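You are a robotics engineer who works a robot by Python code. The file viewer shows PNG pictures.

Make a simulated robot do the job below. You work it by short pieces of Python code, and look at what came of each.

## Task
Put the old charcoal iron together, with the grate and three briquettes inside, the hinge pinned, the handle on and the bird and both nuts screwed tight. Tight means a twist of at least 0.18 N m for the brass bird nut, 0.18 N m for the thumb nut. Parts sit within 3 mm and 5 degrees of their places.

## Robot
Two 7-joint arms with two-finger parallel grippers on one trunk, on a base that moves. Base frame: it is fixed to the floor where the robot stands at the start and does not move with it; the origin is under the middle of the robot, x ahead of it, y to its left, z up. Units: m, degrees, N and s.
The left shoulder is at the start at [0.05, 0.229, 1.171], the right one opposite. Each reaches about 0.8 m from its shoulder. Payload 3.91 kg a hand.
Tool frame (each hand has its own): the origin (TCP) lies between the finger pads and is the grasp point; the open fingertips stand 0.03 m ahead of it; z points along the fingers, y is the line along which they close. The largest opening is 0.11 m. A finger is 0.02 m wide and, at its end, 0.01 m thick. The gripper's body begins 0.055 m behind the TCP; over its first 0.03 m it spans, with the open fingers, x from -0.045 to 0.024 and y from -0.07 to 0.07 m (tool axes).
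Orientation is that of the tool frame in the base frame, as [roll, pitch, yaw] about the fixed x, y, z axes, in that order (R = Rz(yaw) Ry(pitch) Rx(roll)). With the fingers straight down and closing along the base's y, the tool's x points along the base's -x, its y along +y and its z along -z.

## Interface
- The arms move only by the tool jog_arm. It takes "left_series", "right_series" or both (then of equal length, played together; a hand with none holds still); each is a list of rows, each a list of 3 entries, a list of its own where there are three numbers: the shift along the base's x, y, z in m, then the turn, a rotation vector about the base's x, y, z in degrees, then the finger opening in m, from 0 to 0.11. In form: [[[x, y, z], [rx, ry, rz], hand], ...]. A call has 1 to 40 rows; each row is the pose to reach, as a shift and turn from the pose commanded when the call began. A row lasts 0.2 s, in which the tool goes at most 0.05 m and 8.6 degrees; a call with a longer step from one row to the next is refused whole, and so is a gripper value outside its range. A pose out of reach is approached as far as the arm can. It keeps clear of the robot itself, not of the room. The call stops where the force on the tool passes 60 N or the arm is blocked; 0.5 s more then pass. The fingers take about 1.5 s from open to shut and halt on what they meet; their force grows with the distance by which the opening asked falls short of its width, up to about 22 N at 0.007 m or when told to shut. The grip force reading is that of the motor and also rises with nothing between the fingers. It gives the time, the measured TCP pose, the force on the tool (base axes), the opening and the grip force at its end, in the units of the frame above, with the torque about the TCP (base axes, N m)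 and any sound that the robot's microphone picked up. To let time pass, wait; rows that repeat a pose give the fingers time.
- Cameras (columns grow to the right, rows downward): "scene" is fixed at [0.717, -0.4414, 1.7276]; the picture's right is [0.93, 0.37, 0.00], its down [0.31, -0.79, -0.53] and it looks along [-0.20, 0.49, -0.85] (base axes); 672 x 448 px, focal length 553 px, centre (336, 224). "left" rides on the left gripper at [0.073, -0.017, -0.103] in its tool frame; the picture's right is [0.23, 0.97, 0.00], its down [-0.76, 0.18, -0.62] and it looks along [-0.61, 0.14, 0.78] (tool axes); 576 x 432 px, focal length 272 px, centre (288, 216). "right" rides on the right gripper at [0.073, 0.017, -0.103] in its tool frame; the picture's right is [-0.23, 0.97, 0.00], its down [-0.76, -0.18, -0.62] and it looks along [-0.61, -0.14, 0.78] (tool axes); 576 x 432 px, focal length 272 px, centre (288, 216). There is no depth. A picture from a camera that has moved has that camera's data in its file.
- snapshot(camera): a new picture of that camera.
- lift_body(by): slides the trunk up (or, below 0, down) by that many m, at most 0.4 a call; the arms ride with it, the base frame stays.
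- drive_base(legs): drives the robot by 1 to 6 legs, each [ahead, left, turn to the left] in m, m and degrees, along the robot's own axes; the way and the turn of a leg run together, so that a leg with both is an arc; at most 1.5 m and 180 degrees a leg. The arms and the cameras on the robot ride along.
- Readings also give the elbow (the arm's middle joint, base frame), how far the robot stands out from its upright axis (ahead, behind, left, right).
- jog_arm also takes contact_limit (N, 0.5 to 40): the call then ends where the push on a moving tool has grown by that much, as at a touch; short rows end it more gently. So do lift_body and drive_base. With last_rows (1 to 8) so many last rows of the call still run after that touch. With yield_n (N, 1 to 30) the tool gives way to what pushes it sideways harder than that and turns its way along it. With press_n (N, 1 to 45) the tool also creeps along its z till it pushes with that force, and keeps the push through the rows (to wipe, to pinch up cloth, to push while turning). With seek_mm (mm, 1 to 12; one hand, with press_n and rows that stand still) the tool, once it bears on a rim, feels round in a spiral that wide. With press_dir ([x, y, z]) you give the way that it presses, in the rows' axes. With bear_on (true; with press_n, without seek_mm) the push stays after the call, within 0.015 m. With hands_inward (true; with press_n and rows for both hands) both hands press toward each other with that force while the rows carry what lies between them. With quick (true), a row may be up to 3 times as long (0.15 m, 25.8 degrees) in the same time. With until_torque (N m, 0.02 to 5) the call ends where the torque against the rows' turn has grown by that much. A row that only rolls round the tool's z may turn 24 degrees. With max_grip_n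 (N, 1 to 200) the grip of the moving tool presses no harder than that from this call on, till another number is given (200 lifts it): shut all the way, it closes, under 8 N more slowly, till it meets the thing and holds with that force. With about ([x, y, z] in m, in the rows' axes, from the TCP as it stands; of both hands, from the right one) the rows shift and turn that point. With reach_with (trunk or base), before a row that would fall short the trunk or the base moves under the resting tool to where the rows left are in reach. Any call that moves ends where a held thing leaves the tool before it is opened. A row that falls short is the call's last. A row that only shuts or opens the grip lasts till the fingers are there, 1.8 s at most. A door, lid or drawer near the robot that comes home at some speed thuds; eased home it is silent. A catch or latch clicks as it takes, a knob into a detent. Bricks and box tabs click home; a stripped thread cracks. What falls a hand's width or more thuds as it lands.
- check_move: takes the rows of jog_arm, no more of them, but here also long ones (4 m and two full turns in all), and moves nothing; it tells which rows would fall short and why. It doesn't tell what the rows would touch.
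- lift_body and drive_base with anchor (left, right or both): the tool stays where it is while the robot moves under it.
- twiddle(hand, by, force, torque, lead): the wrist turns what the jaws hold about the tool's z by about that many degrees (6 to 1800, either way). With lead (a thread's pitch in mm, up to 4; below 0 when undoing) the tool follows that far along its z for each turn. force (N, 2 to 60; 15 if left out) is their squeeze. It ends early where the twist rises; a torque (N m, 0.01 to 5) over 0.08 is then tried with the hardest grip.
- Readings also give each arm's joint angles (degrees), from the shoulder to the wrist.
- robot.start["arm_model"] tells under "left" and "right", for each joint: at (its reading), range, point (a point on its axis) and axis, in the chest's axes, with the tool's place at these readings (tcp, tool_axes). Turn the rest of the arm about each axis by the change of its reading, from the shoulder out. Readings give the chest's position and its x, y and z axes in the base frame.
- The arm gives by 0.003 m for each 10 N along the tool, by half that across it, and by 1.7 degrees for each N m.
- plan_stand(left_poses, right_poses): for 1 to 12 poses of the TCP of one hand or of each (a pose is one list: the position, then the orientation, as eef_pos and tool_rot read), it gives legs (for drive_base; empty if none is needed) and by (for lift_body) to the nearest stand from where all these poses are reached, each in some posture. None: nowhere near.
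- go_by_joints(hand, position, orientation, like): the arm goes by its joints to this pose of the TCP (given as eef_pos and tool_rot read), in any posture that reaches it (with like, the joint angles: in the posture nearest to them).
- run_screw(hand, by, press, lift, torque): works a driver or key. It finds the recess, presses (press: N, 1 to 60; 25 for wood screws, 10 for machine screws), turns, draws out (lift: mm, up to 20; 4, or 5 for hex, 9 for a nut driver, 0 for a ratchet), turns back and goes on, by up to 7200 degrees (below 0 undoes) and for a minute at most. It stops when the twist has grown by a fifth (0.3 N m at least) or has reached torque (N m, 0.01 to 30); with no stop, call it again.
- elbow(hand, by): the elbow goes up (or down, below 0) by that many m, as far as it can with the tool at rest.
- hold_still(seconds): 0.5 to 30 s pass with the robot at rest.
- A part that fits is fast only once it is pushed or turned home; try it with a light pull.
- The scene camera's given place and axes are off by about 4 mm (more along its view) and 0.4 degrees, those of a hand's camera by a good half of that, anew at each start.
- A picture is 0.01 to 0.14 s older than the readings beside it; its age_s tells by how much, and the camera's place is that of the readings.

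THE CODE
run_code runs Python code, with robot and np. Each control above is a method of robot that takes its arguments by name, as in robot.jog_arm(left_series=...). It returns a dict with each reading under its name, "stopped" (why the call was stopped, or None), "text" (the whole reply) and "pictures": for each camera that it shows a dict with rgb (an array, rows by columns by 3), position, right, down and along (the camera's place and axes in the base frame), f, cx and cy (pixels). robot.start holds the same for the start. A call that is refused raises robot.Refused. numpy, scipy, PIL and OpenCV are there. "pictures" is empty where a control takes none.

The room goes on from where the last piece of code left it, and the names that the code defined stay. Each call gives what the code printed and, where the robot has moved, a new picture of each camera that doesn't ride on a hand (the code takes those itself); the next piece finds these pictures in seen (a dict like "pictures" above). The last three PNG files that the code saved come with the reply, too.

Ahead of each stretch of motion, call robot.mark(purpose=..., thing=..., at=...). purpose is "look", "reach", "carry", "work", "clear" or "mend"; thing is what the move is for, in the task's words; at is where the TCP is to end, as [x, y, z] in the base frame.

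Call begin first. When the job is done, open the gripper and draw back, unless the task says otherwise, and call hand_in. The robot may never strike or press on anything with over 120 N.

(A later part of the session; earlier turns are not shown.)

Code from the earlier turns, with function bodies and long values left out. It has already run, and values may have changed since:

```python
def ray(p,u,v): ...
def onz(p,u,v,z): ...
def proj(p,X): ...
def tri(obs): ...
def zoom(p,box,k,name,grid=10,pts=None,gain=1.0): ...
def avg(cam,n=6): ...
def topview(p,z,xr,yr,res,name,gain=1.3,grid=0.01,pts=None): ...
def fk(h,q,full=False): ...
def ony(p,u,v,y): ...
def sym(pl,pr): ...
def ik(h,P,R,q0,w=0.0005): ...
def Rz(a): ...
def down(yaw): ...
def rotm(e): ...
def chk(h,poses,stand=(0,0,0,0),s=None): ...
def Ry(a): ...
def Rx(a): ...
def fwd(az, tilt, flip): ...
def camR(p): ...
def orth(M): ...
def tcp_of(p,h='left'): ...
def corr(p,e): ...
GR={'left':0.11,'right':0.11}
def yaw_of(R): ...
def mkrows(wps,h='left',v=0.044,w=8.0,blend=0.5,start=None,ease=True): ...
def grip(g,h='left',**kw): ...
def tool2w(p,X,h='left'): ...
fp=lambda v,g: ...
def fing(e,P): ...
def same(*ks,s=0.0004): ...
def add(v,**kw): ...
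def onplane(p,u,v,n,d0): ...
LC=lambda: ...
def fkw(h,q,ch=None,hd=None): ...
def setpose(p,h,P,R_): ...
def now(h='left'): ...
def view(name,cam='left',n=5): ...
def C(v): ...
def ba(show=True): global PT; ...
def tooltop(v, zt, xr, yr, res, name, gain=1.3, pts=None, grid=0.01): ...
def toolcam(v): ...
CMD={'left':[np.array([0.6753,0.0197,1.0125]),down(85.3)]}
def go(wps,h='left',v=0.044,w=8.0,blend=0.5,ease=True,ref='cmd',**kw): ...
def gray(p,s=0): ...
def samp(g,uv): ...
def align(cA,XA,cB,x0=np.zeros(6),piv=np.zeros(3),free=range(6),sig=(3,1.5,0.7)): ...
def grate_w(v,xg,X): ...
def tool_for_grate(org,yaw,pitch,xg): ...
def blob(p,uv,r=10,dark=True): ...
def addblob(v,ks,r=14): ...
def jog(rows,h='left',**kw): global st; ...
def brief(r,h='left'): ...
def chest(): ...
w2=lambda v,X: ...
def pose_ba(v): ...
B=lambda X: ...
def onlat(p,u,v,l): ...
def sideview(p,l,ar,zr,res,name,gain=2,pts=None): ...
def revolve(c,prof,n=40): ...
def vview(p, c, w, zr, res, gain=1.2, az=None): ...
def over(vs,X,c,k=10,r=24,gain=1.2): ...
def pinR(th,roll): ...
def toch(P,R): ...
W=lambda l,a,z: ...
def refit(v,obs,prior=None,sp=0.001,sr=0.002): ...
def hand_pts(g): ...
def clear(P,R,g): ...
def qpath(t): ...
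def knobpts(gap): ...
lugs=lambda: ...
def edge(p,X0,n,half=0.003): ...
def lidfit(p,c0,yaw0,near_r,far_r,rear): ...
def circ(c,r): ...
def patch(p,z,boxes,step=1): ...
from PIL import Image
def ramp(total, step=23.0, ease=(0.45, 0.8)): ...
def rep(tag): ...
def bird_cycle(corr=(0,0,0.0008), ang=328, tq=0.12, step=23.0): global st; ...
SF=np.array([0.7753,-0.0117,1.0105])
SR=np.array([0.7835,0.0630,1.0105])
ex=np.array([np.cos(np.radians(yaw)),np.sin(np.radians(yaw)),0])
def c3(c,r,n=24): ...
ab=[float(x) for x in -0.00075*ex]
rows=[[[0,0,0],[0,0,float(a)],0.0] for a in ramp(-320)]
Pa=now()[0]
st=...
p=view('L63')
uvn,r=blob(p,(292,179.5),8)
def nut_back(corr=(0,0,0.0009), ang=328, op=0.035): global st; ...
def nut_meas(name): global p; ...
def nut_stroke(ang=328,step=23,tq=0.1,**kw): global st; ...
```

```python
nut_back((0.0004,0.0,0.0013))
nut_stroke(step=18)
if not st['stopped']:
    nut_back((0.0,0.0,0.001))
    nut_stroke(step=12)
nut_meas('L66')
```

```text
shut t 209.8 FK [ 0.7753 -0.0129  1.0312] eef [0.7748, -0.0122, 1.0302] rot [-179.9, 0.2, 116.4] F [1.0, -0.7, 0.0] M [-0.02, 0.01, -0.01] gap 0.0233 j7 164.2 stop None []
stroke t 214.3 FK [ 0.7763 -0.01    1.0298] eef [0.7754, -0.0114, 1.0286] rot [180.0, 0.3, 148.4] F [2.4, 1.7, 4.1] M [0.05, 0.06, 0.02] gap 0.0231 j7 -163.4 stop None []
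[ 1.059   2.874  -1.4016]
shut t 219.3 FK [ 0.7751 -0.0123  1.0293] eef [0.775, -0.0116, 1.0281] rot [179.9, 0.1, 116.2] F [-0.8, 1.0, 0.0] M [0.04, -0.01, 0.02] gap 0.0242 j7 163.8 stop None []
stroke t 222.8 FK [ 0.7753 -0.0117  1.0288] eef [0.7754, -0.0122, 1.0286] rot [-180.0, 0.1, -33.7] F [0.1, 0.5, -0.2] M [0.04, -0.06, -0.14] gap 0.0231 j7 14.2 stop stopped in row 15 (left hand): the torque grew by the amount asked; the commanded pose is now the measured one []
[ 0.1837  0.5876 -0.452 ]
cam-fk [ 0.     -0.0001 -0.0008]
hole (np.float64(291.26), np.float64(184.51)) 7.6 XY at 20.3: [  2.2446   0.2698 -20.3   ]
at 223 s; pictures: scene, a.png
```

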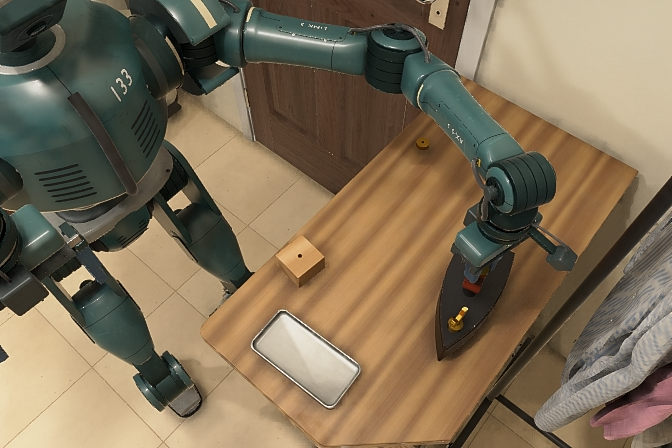

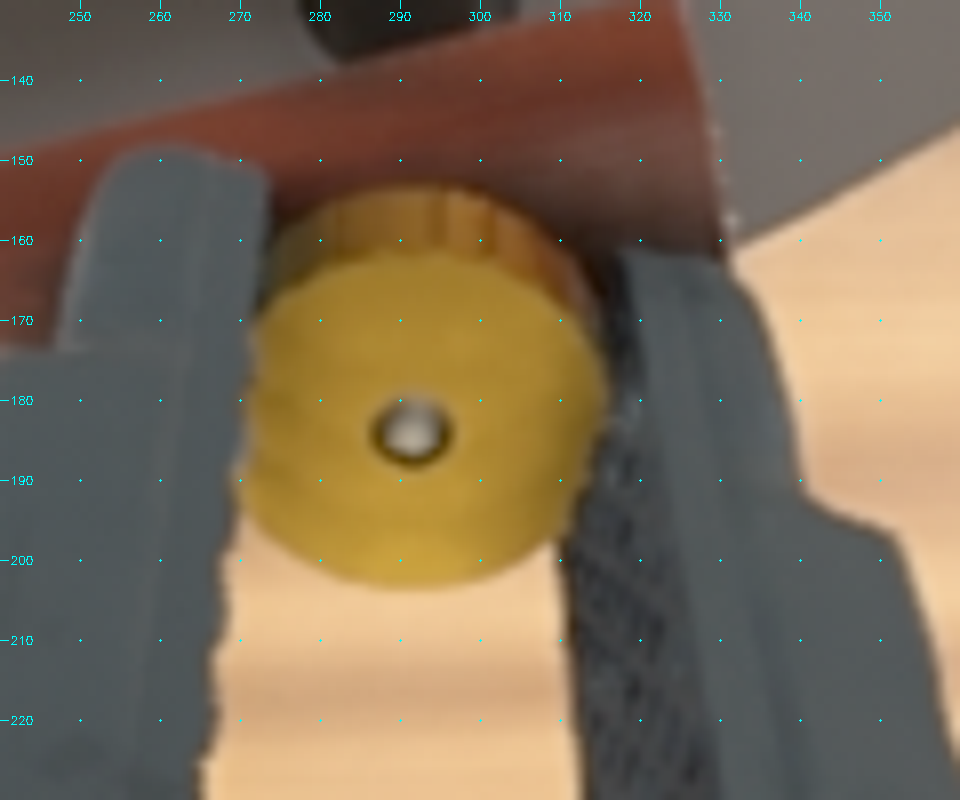

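```python
rows=[[[0,0,0],[0,0,-a],0.0] for a in (3,6,9,12,15,15,15)]
st=robot.jog_arm(left_series=rows)
rep('tight')
pb=p
nut_meas('L67')
```

```text
tight t 224.4 FK [ 0.7752 -0.0126  1.0284] eef [0.7755, -0.0124, 1.0286] rot [-179.9, 0.2, -47.8] F [0.5, 0.2, 2.4] M [0.01, -0.02, 0.21] gap 0.0231 j7 0.2 stop None []
cam-fk [-0.0002 -0.001  -0.0003]
hole (np.float64(288.33), np.float64(176.76)) 6.9 XY at 20.3: [ -1.9995  -2.3221 -20.3   ]
at 224 s; pictures: scene, a.png
```

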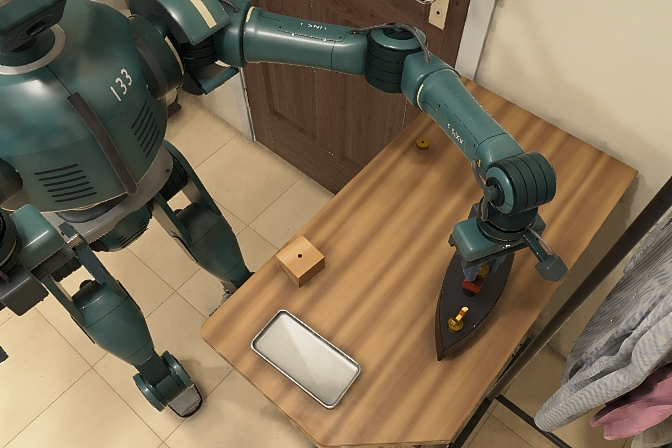

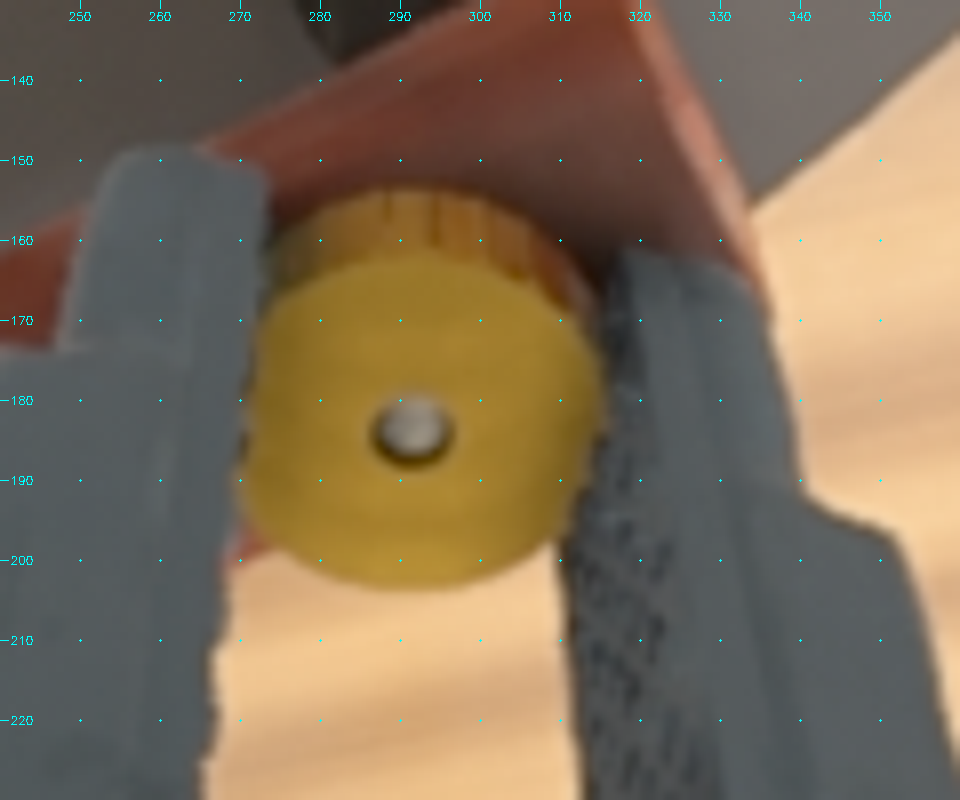

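```python
rows=[[[0,0,0],[0,0,-a],0.0] for a in (2.5,5,7,7,7)]
st=robot.jog_arm(left_series=rows)
rep('tight')
p=view('L68',n=8)
ims=[]
for n in ('L66','L67','L68'):
    a=np.clip(C(n)['rgb'][148:178,266:322]*1.8,0,255).astype(np.uint8)
    ims.append(np.array(Image.fromarray(a).resize((56*14,30*14),Image.BICUBIC)))
Image.fromarray(np.vstack(ims)).save('a.png')
```

```text
tight t 225.5 FK [ 0.7755 -0.0122  1.0293] eef [0.7754, -0.0124, 1.0285] rot [-179.9, 0.2, -54.8] F [-0.4, 0.6, 0.5] M [-0.01, 0.06, 0.34] gap 0.0231 j7 -6.7 stop None []
cam-fk [-0.0002 -0.0002 -0.0025]
at 226 s; pictures: scene, a.png
```

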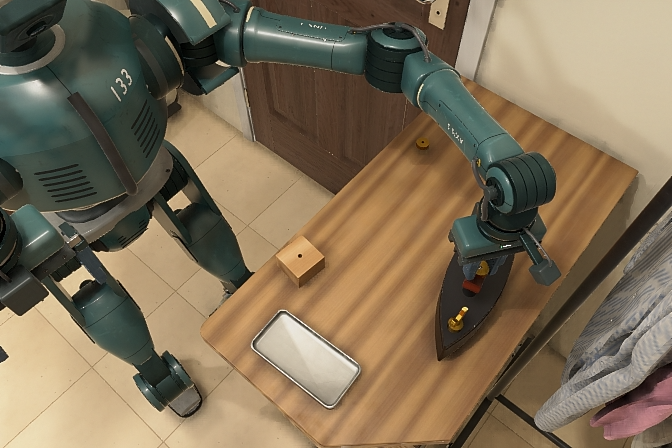

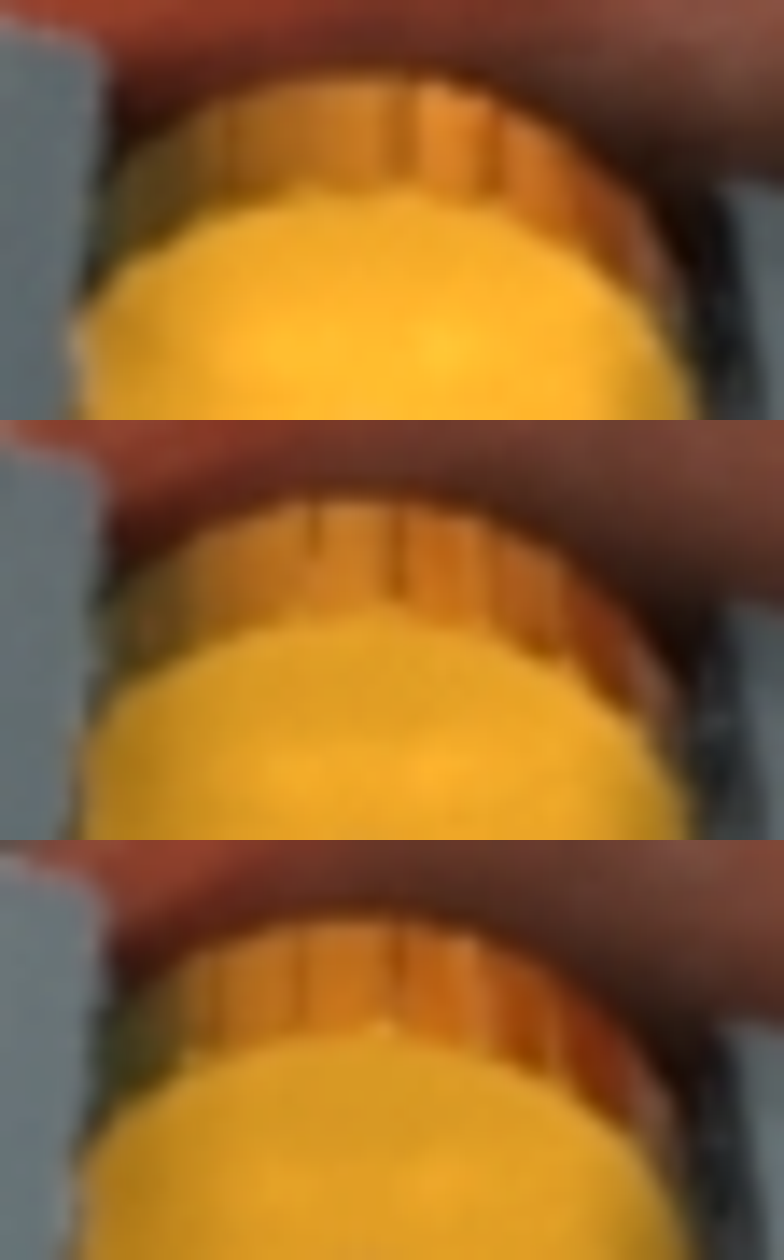

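```python
S21=C('S21')
uv,r=blob(S21,proj(S21,np.array([0.6122,0.3056,0.8724])),2.5); print(uv,r,onz(S21,*uv,0.8724))
NL=np.array([0.6122,0.3058,0.8928])
robot.mark(purpose="clear", thing="thumb nut", at=[0.775,-0.012,1.065])
st=robot.jog_arm(left_series=[[[0,0,0],[0,0,0],0.04]]); GR['left']=0.04
Pn,Rn=now(); CMD['left']=[Pn,Rn]
robot.mark(purpose="reach", thing="thumb nut", at=[float(x) for x in NL])
wps=[(Pn+[0,0,0.04],Rn,0.042),(Pn+[-0.04,0.04,0.042],down(135),0.045),(NL+[0.012,-0.024,0.075],down(203),0.048),(NL+[0,0,0.04],down(205),0.048)]
rr=mkrows(wps); rr=list(rr[0] if isinstance(rr,tuple) else rr)
last=rr[-1]
for dz in (0.009,0.012):
    rr.append([[last[0][0],last[0][1],last[0][2]-dz],last[1],last[2]])
for r_ in rr: print(np.round(Pn+np.array(r_[0]),4), np.round(r_[1],1))
ck=robot.check_move(left_series=rr)['text']; print(ck)
if 'every row' in ck:
    st=robot.jog_arm(left_series=rr); brief(st)
    p=view('L69'); s=view('S25','scene'); tc=toolcam('L69'); Pn,Rn=now()
    uv,r=blob(p,proj(p,np.array([NL[0],NL[1],0.8724])),8); print(uv,r)
    print(onz(tc,*uv,0.8724-Pn[2])*1000, onz(p,*uv,0.8724))
    Image.fromarray(np.clip(p['rgb'],0,255).astype(np.uint8)).resize((1152,864)).save('b.png')
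    zoom(s,(420,205,540,365),6,'c.png')
```

```text
(np.float64(422.88), np.float64(142.12)) 2.1 [0.6121 0.3062 0.8724]
[ 0.7754 -0.0122  1.0508] [0. 0. 0.]
[0.7583 0.0049 1.0702] [-0.1  0.   4.4]
[0.7335 0.0348 1.0676] [-0.2  0.  12.2]
[0.7196 0.064  1.0566] [-0.2 -0.  20. ]
[0.7068 0.0932 1.0447] [-0.2 -0.  27.8]
[0.6941 0.1223 1.0328] [-0.2 -0.  35.6]
[0.6813 0.1515 1.0209] [-0.2 -0.1 43.4]
[0.6685 0.1806 1.0091] [-0.2 -0.1 51.2]
[0.6558 0.2097 0.9972] [-0.2 -0.1 59. ]
[0.643  0.2389 0.9853] [-0.2 -0.1 66.8]
[0.6302 0.268  0.9734] [-0.2 -0.1 74.6]
[0.618  0.2941 0.9498] [-0.2 -0.1 79.4]
[0.6122 0.3058 0.9328] [-0.2 -0.1 80.3]
[0.6122 0.3058 0.9238] [-0.2 -0.1 80.3]
[0.6122 0.3058 0.9208] [-0.2 -0.1 80.3]
every row is in reach
  t 229.7 tcp [0.6117 0.3061 0.919 ] yaw -155.3 z [-0.0031  0.0021 -1.    ] | read [0.612, 0.3058, 0.9188] F [0.7, 0.1, 0.3] M [-0.03, -0.01, -0.01] gap 0.0482 gf 0.1 q [72.1, 98.0, -84.8, 106.8, -91.3, 77.5, 55.1]
   CHEST [0.1284, -0.0558, 1.1666]
cam-fk [-0.0005 -0.0014 -0.0014]
(np.float64(291.48), np.float64(159.14)) 7.8
[  0.6979   0.2004 -46.644 ] [0.611  0.3057 0.8724]
at 230 s; pictures: scene, b.png, c.png
```

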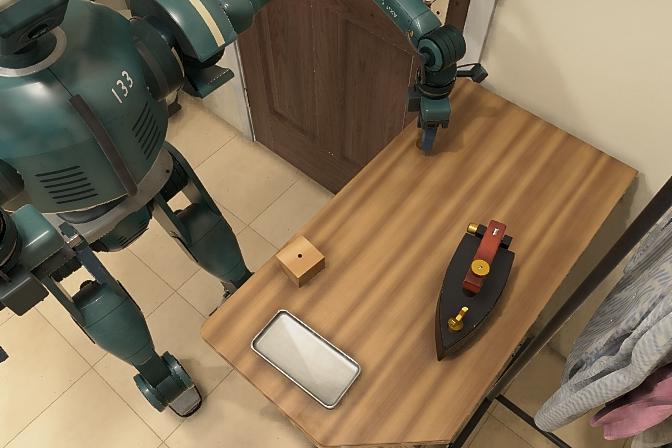

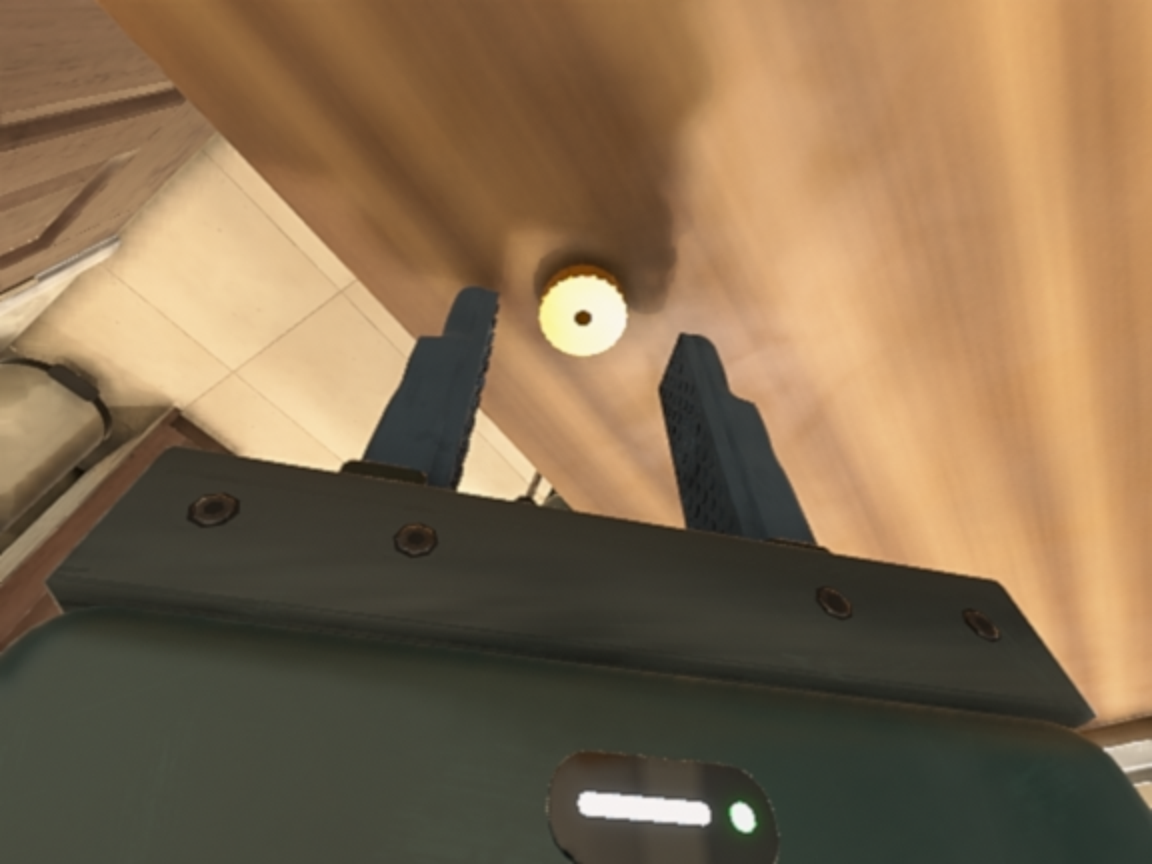

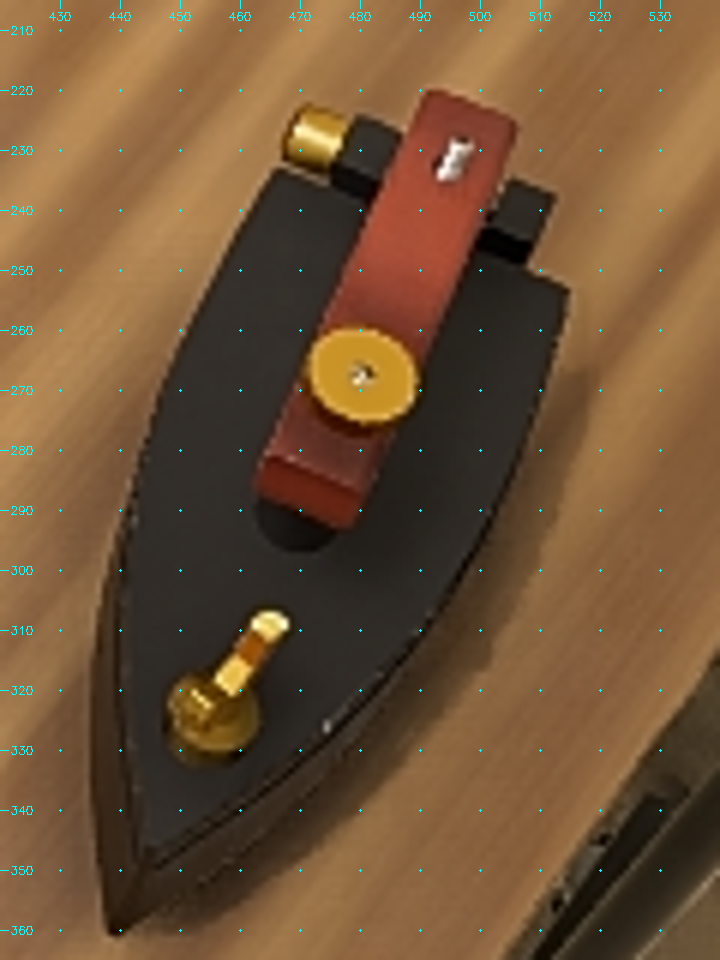

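```python
d=np.array([-0.0006,-0.0004,-0.0258])
rows=[[[float(x) for x in d*f],[0,0,0],g] for f,g in ((0.35,0.044),(0.75,0.039),(0.95,0.035),(1.0,0.032))]+[[[float(x) for x in d],[0,0,0],0.0]]
st=robot.jog_arm(left_series=rows); GR['left']=0; brief(st)
p=view('L70'); tc=toolcam('L70'); Pn,Rn=now(); CMD['left']=[Pn,Rn]
uv,r=blob(p,(292,180),8); print(uv,r)
off2=onz(tc,*uv,0.8724-Pn[2]); print(off2*1000)
zoom(p,(240,130,360,230),8,'a.png')
S25=C('S25')
print('front nut',onz(S25,480.3,267.4,1.0098))
pp=[proj(S25,x) for x in c3(SR,0.0028,10)+c3(SR-[0,0,0.0129],0.0028,10)]
zoom(S25,(484,218,510,244),36,'b.png',pts=pp)
pp=[proj(S25,x) for x in c3(SF-[0,0,0.0007],0.013,36)+c3(SF-[0,0,0.0007],0.0025,10)]
zoom(S25,(467,254,493,280),36,'c.png',pts=pp)
```

```text
t 231.2 tcp [0.6116 0.3055 0.8944] yaw -155.2 z [-0.0057  0.0028 -1.    ] | read [0.6113, 0.3061, 0.8934] F [-0.2, 0.1, 0.6] M [-0.01, -0.01, 0.01] gap 0.0245 gf 21.8 q [69.7, 96.7, -86.9, 105.7, -92.4, 73.3, 55.5]
   CHEST [0.1284, -0.0558, 1.1666]
cam-fk [ 0.0008 -0.0002 -0.0017]
(np.float64(291.79), np.float64(180.43)) 8.8
[  0.7448   0.2101 -22.0218]
front nut [ 0.7751 -0.0115  1.0098]
at 231 s; pictures: scene, a.png, b.png, c.png
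```

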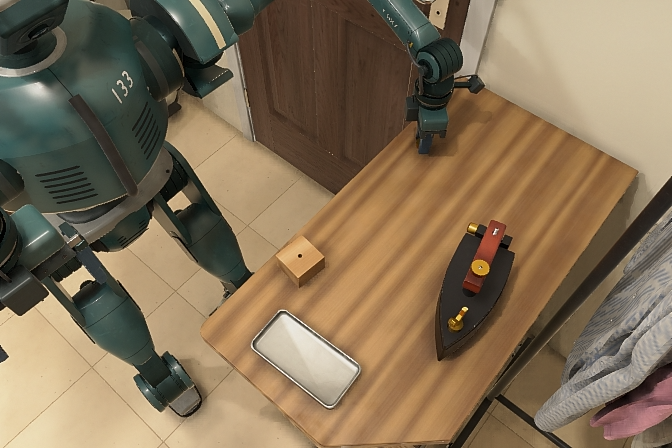

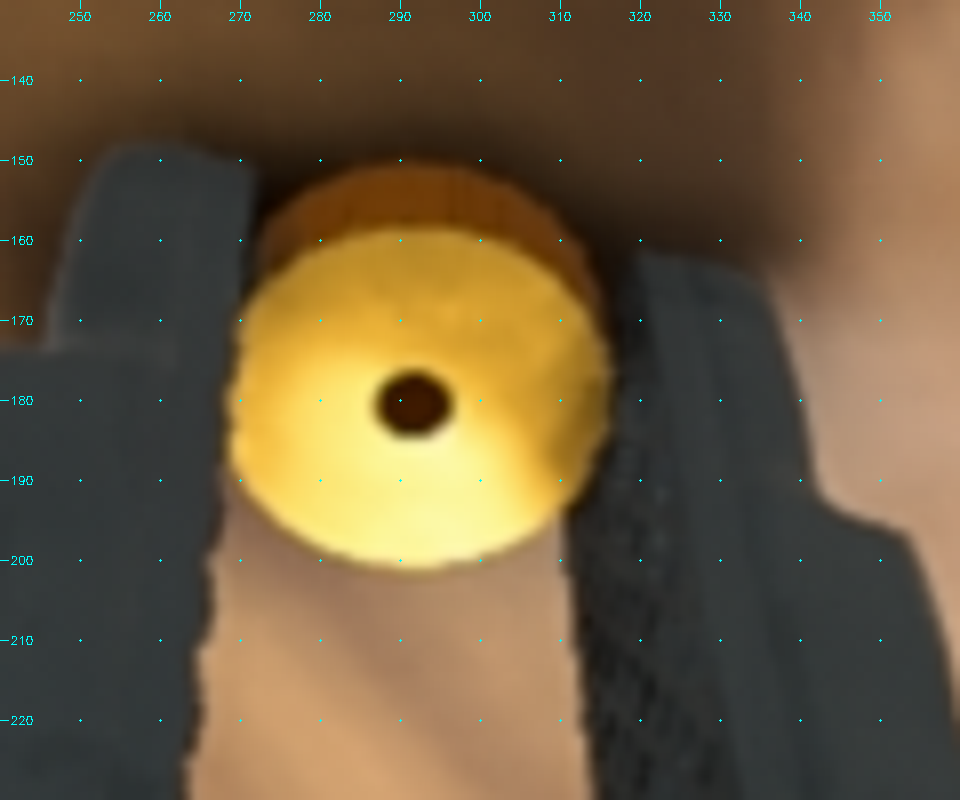

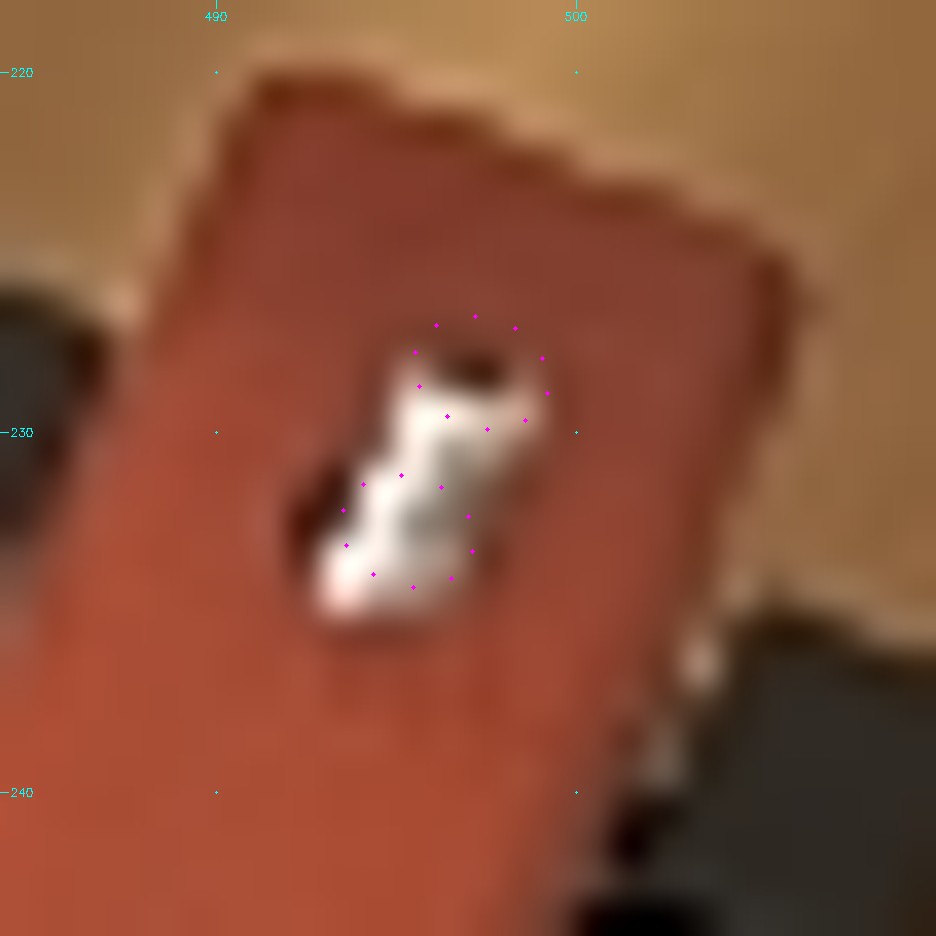

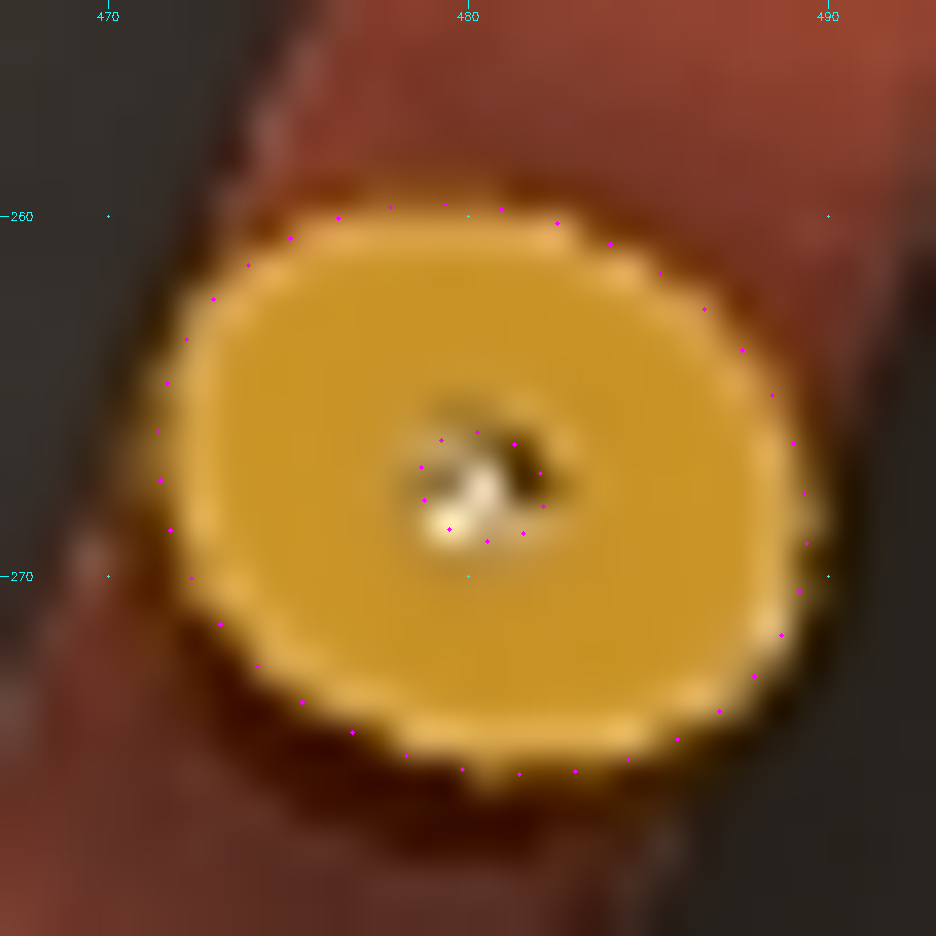

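```python
q=C('L62')
vec=onz(q,406.3,45.4,1.0100)-onz(q,292.02,179.53,1.0142); print('rear-front',vec)
SR2=np.array([SF[0]+vec[0],SF[1]+vec[1],1.0105]); print(SR2)
SRm=(SR+SR2)/2
yaw=294
T=SRm+[0,0,0.033]
robot.mark(purpose="carry", thing="thumb nut", at=[float(T[0]),float(T[1]),1.035])
P0,R0=now(); P0=P0-[0,0,0.0008]
wps=[(P0+[0.002,-0.004,0.04],down(206),0),(T+[-0.018,0.026,0.036],down(yaw-4),0),(T+[0,0,0.0208],down(yaw),0)]
rr=mkrows(wps); rr=list(rr[0] if isinstance(rr,tuple) else rr)
last=rr[-1]
for dz in (0.009,0.0135,0.015):
    rr.append([[last[0][0],last[0][1],last[0][2]-dz],last[1],0.0])
for r_ in rr: print(np.round(P0+np.array(r_[0]),4), np.round(r_[1],1))
ck=robot.check_move(left_series=rr)['text']; print(ck)
if 'every row' in ck and np.linalg.norm(SR2-SR)<0.0015:
    st=robot.jog_arm(left_series=rr); brief(st)
    p=view('L71'); s=view('S26','scene')
    Image.fromarray(np.clip(p['rgb'],0,255).astype(np.uint8)).resize((1152,864)).save('b.png')
    zoom(s,(455,185,555,285),9,'c.png')
```

```text
rear-front [ 0.0076  0.0742 -0.0042]
[0.7829 0.0625 1.0105]
[0.6127 0.3034 0.9141] [-0.1 -0.2  0.6]
[0.621  0.2912 0.9399] [-0.1 -0.3  5.3]
[0.6345 0.2722 0.9529] [-0.1 -0.3 12.8]
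[0.6481 0.2532 0.966 ] [-0.1 -0.4 20.3]
[0.6616 0.2342 0.979 ] [-0.1 -0.4 27.8]
[0.6752 0.2152 0.992 ] [-0.1 -0.4 35.3]
[0.6887 0.1962 1.0051] [-0.  -0.4 42.8]
[0.7022 0.1771 1.0181] [-0.  -0.4 50.3]
[0.7158 0.1581 1.0311] [ 0.  -0.4 57.8]
[0.7293 0.1391 1.0442] [ 0.  -0.4 65.3]
[0.7429 0.1201 1.0572] [ 0.1 -0.4 72.8]
[0.7564 0.1011 1.0702] [ 0.1 -0.4 80.3]
[0.7727 0.078  1.0723] [ 0.1 -0.4 86.9]
[0.7832 0.0628 1.0635] [ 0.1 -0.4 89.2]
[0.7832 0.0628 1.0545] [ 0.1 -0.4 89.2]
[0.7832 0.0628 1.05  ] [ 0.1 -0.4 89.2]
[0.7832 0.0628 1.0485] [ 0.1 -0.4 89.2]
every row is in reach
  t 234.9 tcp [0.7833 0.0621 1.0488] yaw -66.0 z [ 0.0075  0.003  -1.    ] | read [0.7837, 0.0622, 1.048] F [0.1, -0.4, -0.7] M [0.02, 0.01, 0.03] gap 0.0245 gf 22.0 q [90.1, 44.2, -76.0, 65.5, -96.3, 102.6, 155.9]
   CHEST [0.128, -0.0545, 1.1691]
cam-fk [-0.0007  0.0005 -0.0007]
at 235 s; pictures: scene, b.png, c.png
```

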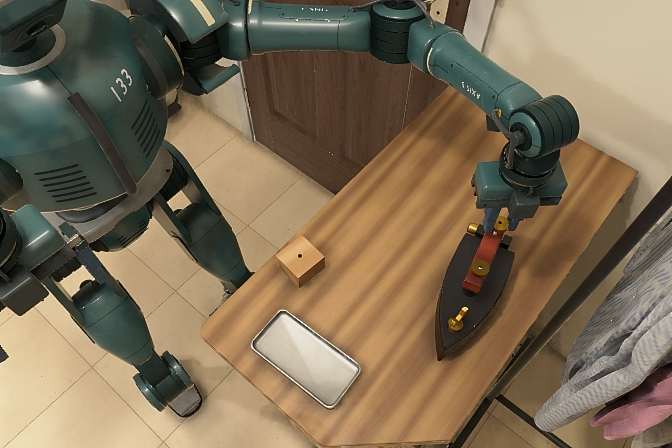

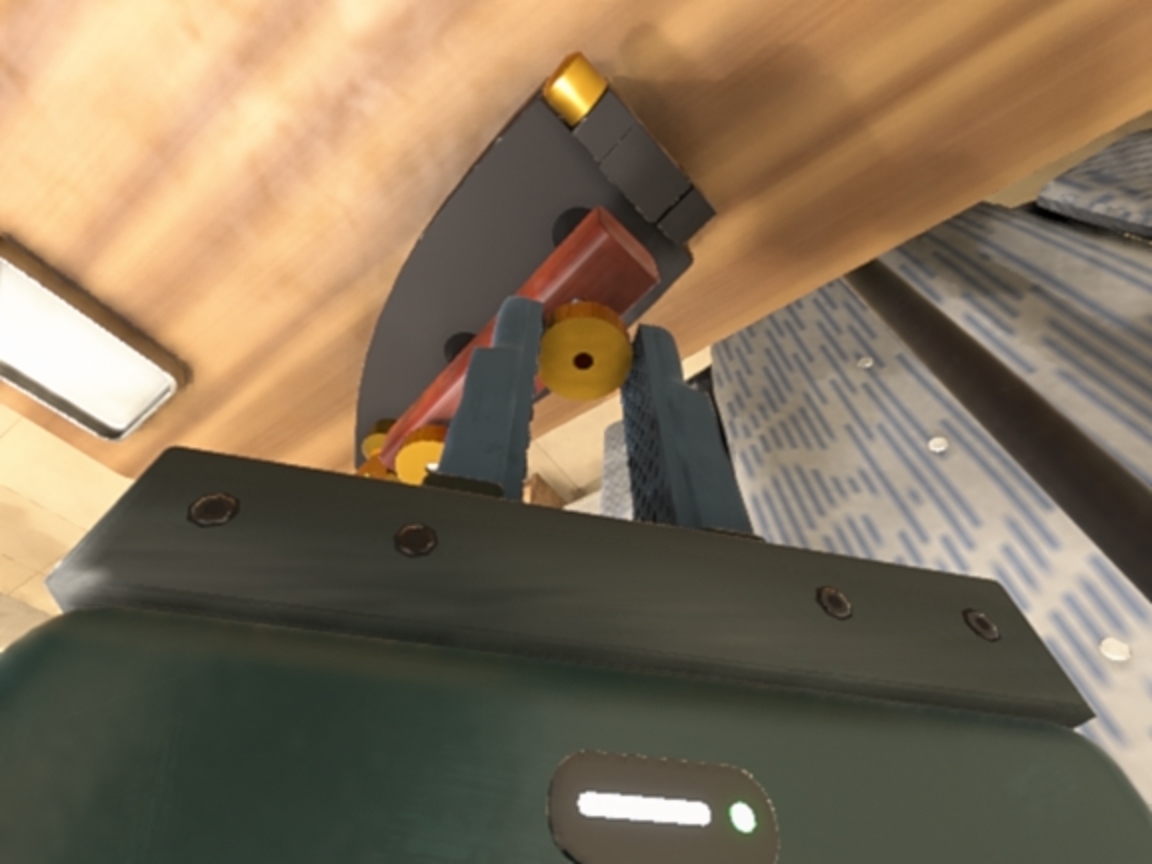

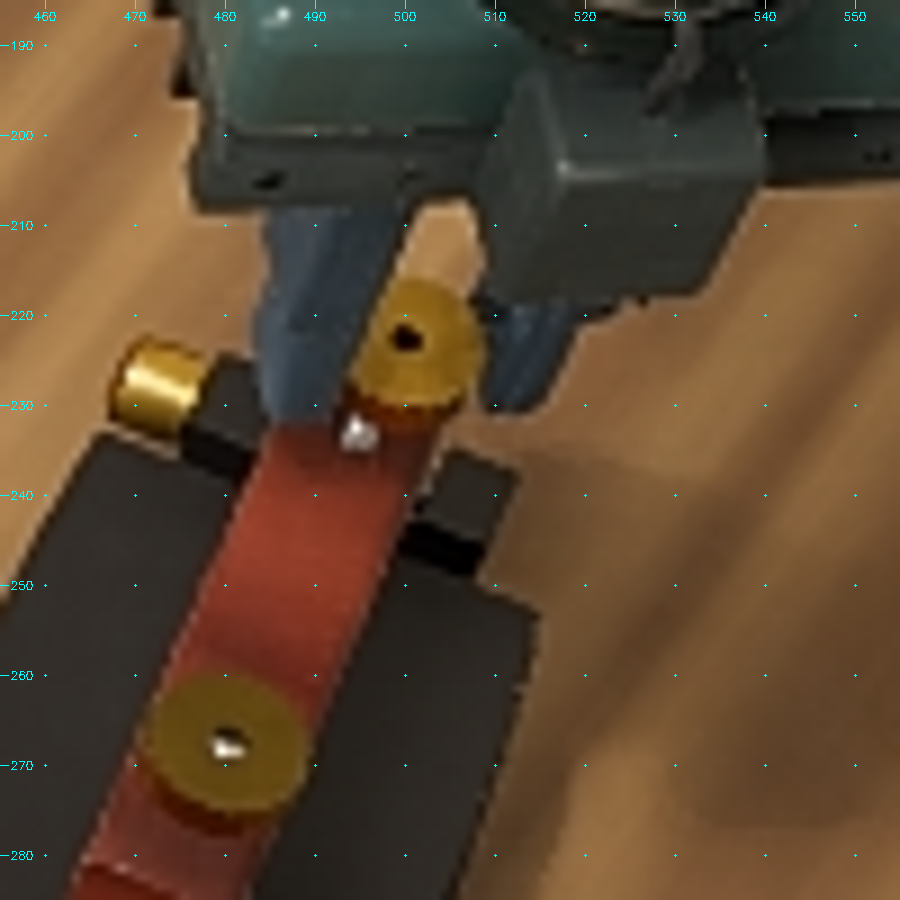

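```python
Pn,Rn=now(); zt=1.0483-0.0208
uvn,r=blob(p,(292,180.4),8); us,r=blob(s,(500.1,222.6),3)
print(uvn,us)
print('tri',tri([(s,*us),(p,*uvn)]))
print('nut scene',onz(s,*us,zt),'nut hand',onz(p,*uvn,zt))
pp=[proj(p,x) for x in c3(SF-[0,0,0.0007],0.013,48)+c3(SF-[0,0,0.0129],0.013,48)+c3(SF-[0,0,0.0007],0.0025,10)]
zoom(p,(190,205,230,245),24,'a.png',pts=pp)
pp=[proj(p,x) for x in c3(SRm-[0,0,0.0129],0.0035,24)]
zoom(p,(270,135,310,175),24,'b.png',pts=pp,gain=1.3)
zoom(p,(260,15,370,135),8,'c.png',gain=1.5)
```

```text
(np.float64(291.69), np.float64(180.61)) (np.float64(500.13), np.float64(222.72))
tri (array([0.7835, 0.062 , 1.028 ]), [[-0.0, 0.0], [0.0, 0.0]])
nut scene [0.7836 0.0624 1.0275] nut hand [0.7837 0.0618 1.0275]
at 235 s; pictures: a.png, b.png, c.png
```

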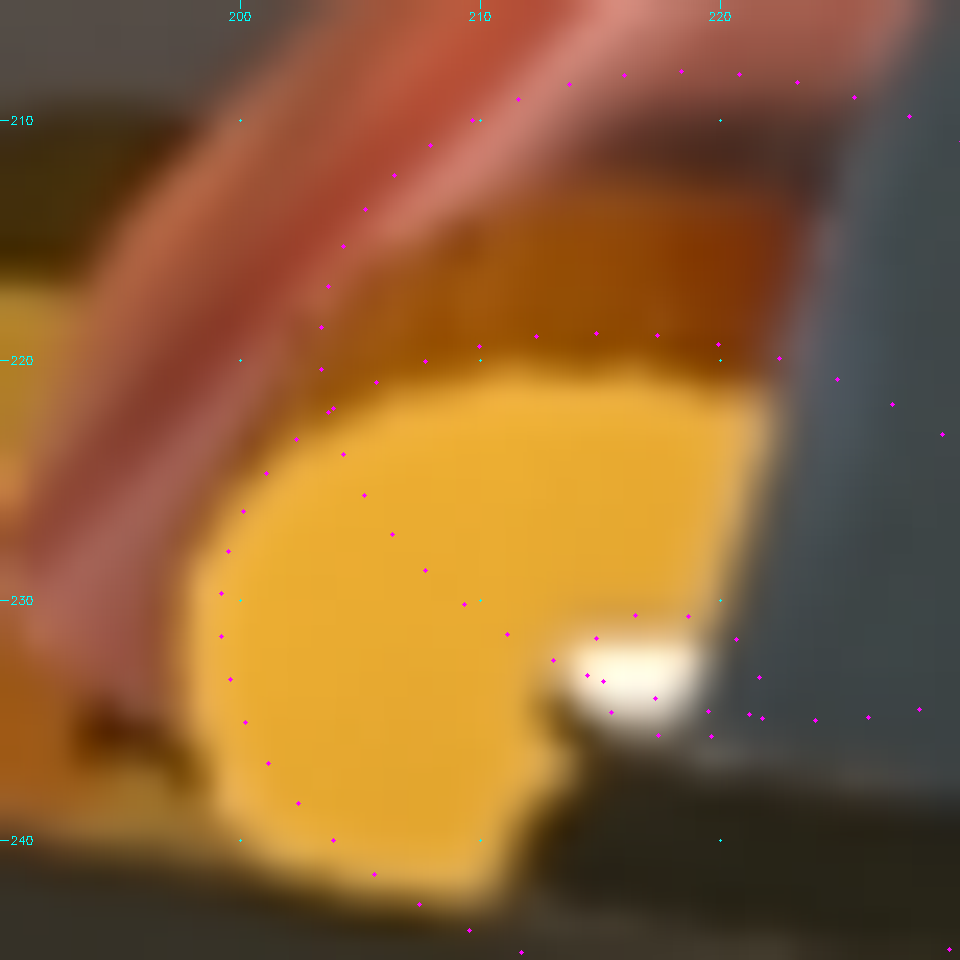

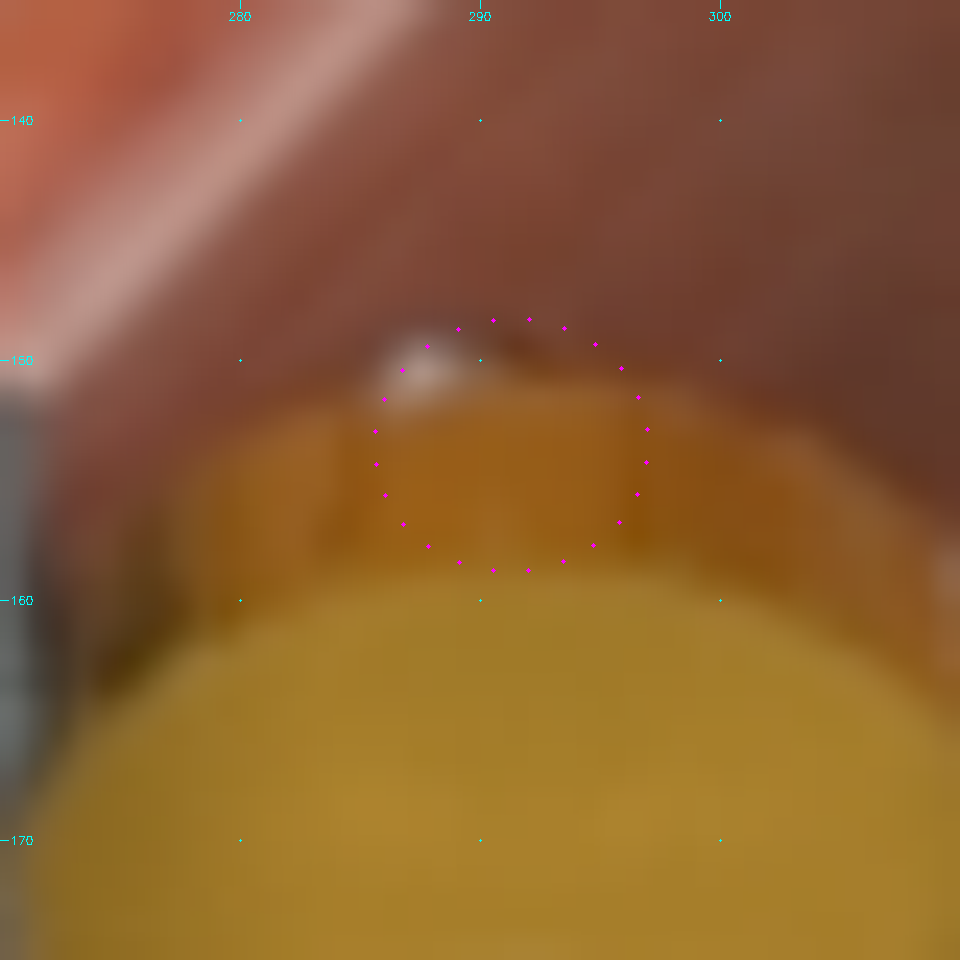

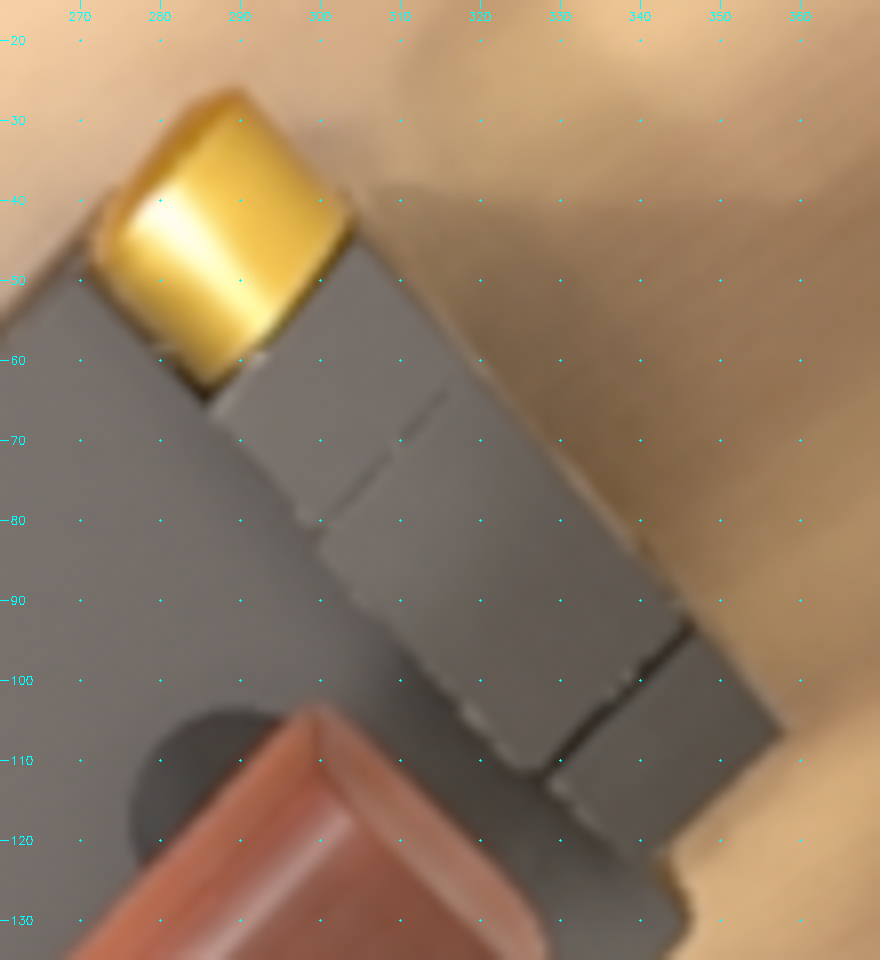

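```python
rows=[[[-0.0005,0.0003,-dz],[0,0.3,0],0.0] for dz in (0.002,0.004,0.0052,0.0064,0.0078,0.0094,0.011,0.0124,0.0135,0.0145)]
st=robot.jog_arm(left_series=rows,contact_limit=3.5); brief(st)
nut_meas('L72'); s=view('S27','scene')
```

```text
t 237.1 tcp [0.7833 0.0632 1.0345] yaw -65.8 z [-0.0056  0.0071 -1.    ] | read [0.7841, 0.0633, 1.0332] F [0.6, 0.3, 0.3] M [-0.04, 0.01, 0.01] gap 0.0245 gf 22.1 q [88.7, 44.2, -76.3, 65.2, -96.4, 101.7, 155.7]
   CHEST [0.1279, -0.0545, 1.1691]
cam-fk [0.0004 0.0003 0.0008]
hole (np.float64(291.72), np.float64(180.67)) 8.6 XY at 20.3: [ -0.1102  -0.0484 -20.3   ]
at 237 s; pictures: scene, a.png
```

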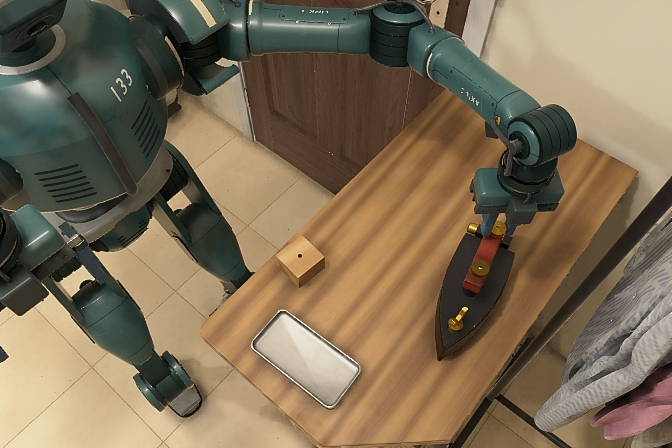

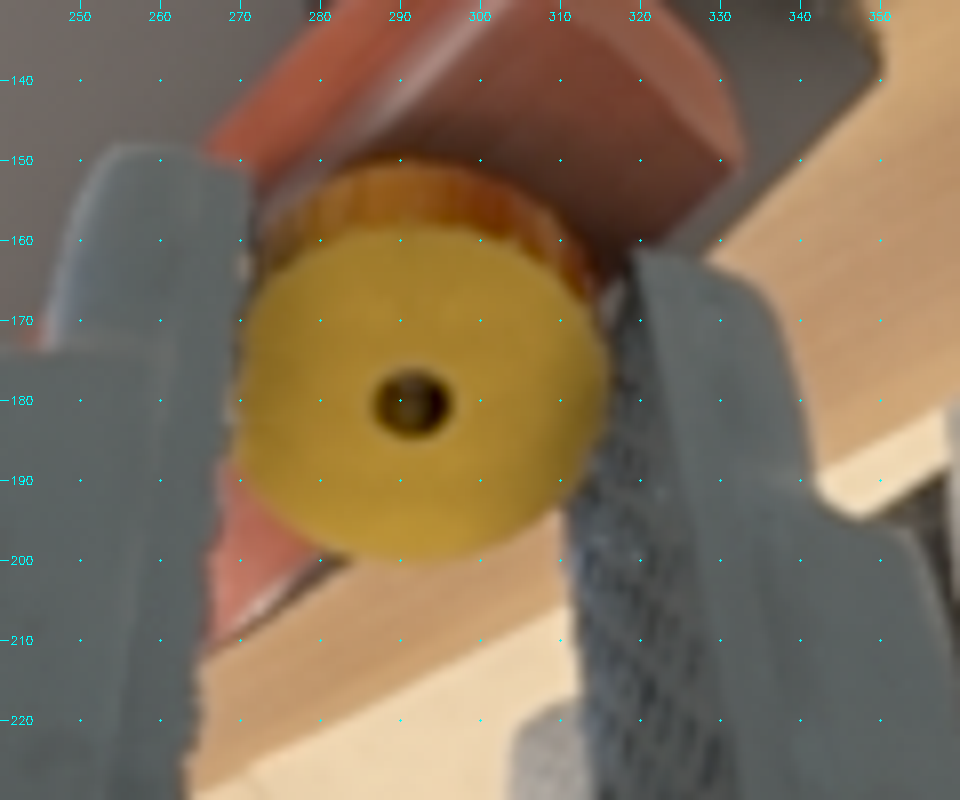

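```python
robot.mark(purpose="work", thing="thumb nut", at=[0.7834,0.063,1.030])
nut_stroke(ang=320,tq=0.15)
if not st['stopped']:
    F=np.array(st['left_force']); 
    nut_back((F[0]*0.00008,F[1]*0.00008,0.0003*F[2]+0.0003))
    nut_meas('L73')
    nut_stroke()
nut_meas('L74')
```

```text
stroke t 241.0 FK [0.7836 0.0629 1.0339] eef [0.782, 0.0636, 1.0327] rot [-180.0, -0.3, 154.1] F [1.3, 0.8, 2.7] M [0.0, 0.01, -0.01] gap 0.0245 j7 -164.3 stop None []
[ 0.2317 -0.3536 -0.607 ]
shut t 245.6 FK [0.7831 0.0625 1.0348] eef [0.783, 0.0628, 1.0339] rot [-180.0, -0.2, 122.4] F [1.9, -0.3, 0.7] M [0.03, -0.05, 0.06] gap 0.024 j7 163.8 stop None []
cam-fk [0.0008 0.0009 0.0007]
hole (np.float64(291.9), np.float64(179.4)) 8.7 XY at 20.3: [ -0.8819  -0.1379 -20.3   ]
stroke t 249.4 FK [0.7834 0.0626 1.034 ] eef [0.7843, 0.0628, 1.0334] rot [-179.9, -0.2, 154.1] F [2.3, 0.6, 2.2] M [0.0, -0.05, 0.02] gap 0.0238 j7 -164.1 stop None []
[ 0.3092  0.1275 -0.753 ]
cam-fk [ 0.0002  0.0013 -0.0004]
hole (np.float64(291.46), np.float64(180.31)) 7.3 XY at 20.3: [ -0.2921  -0.233  -20.3   ]
at 249 s; pictures: scene, a.png
```

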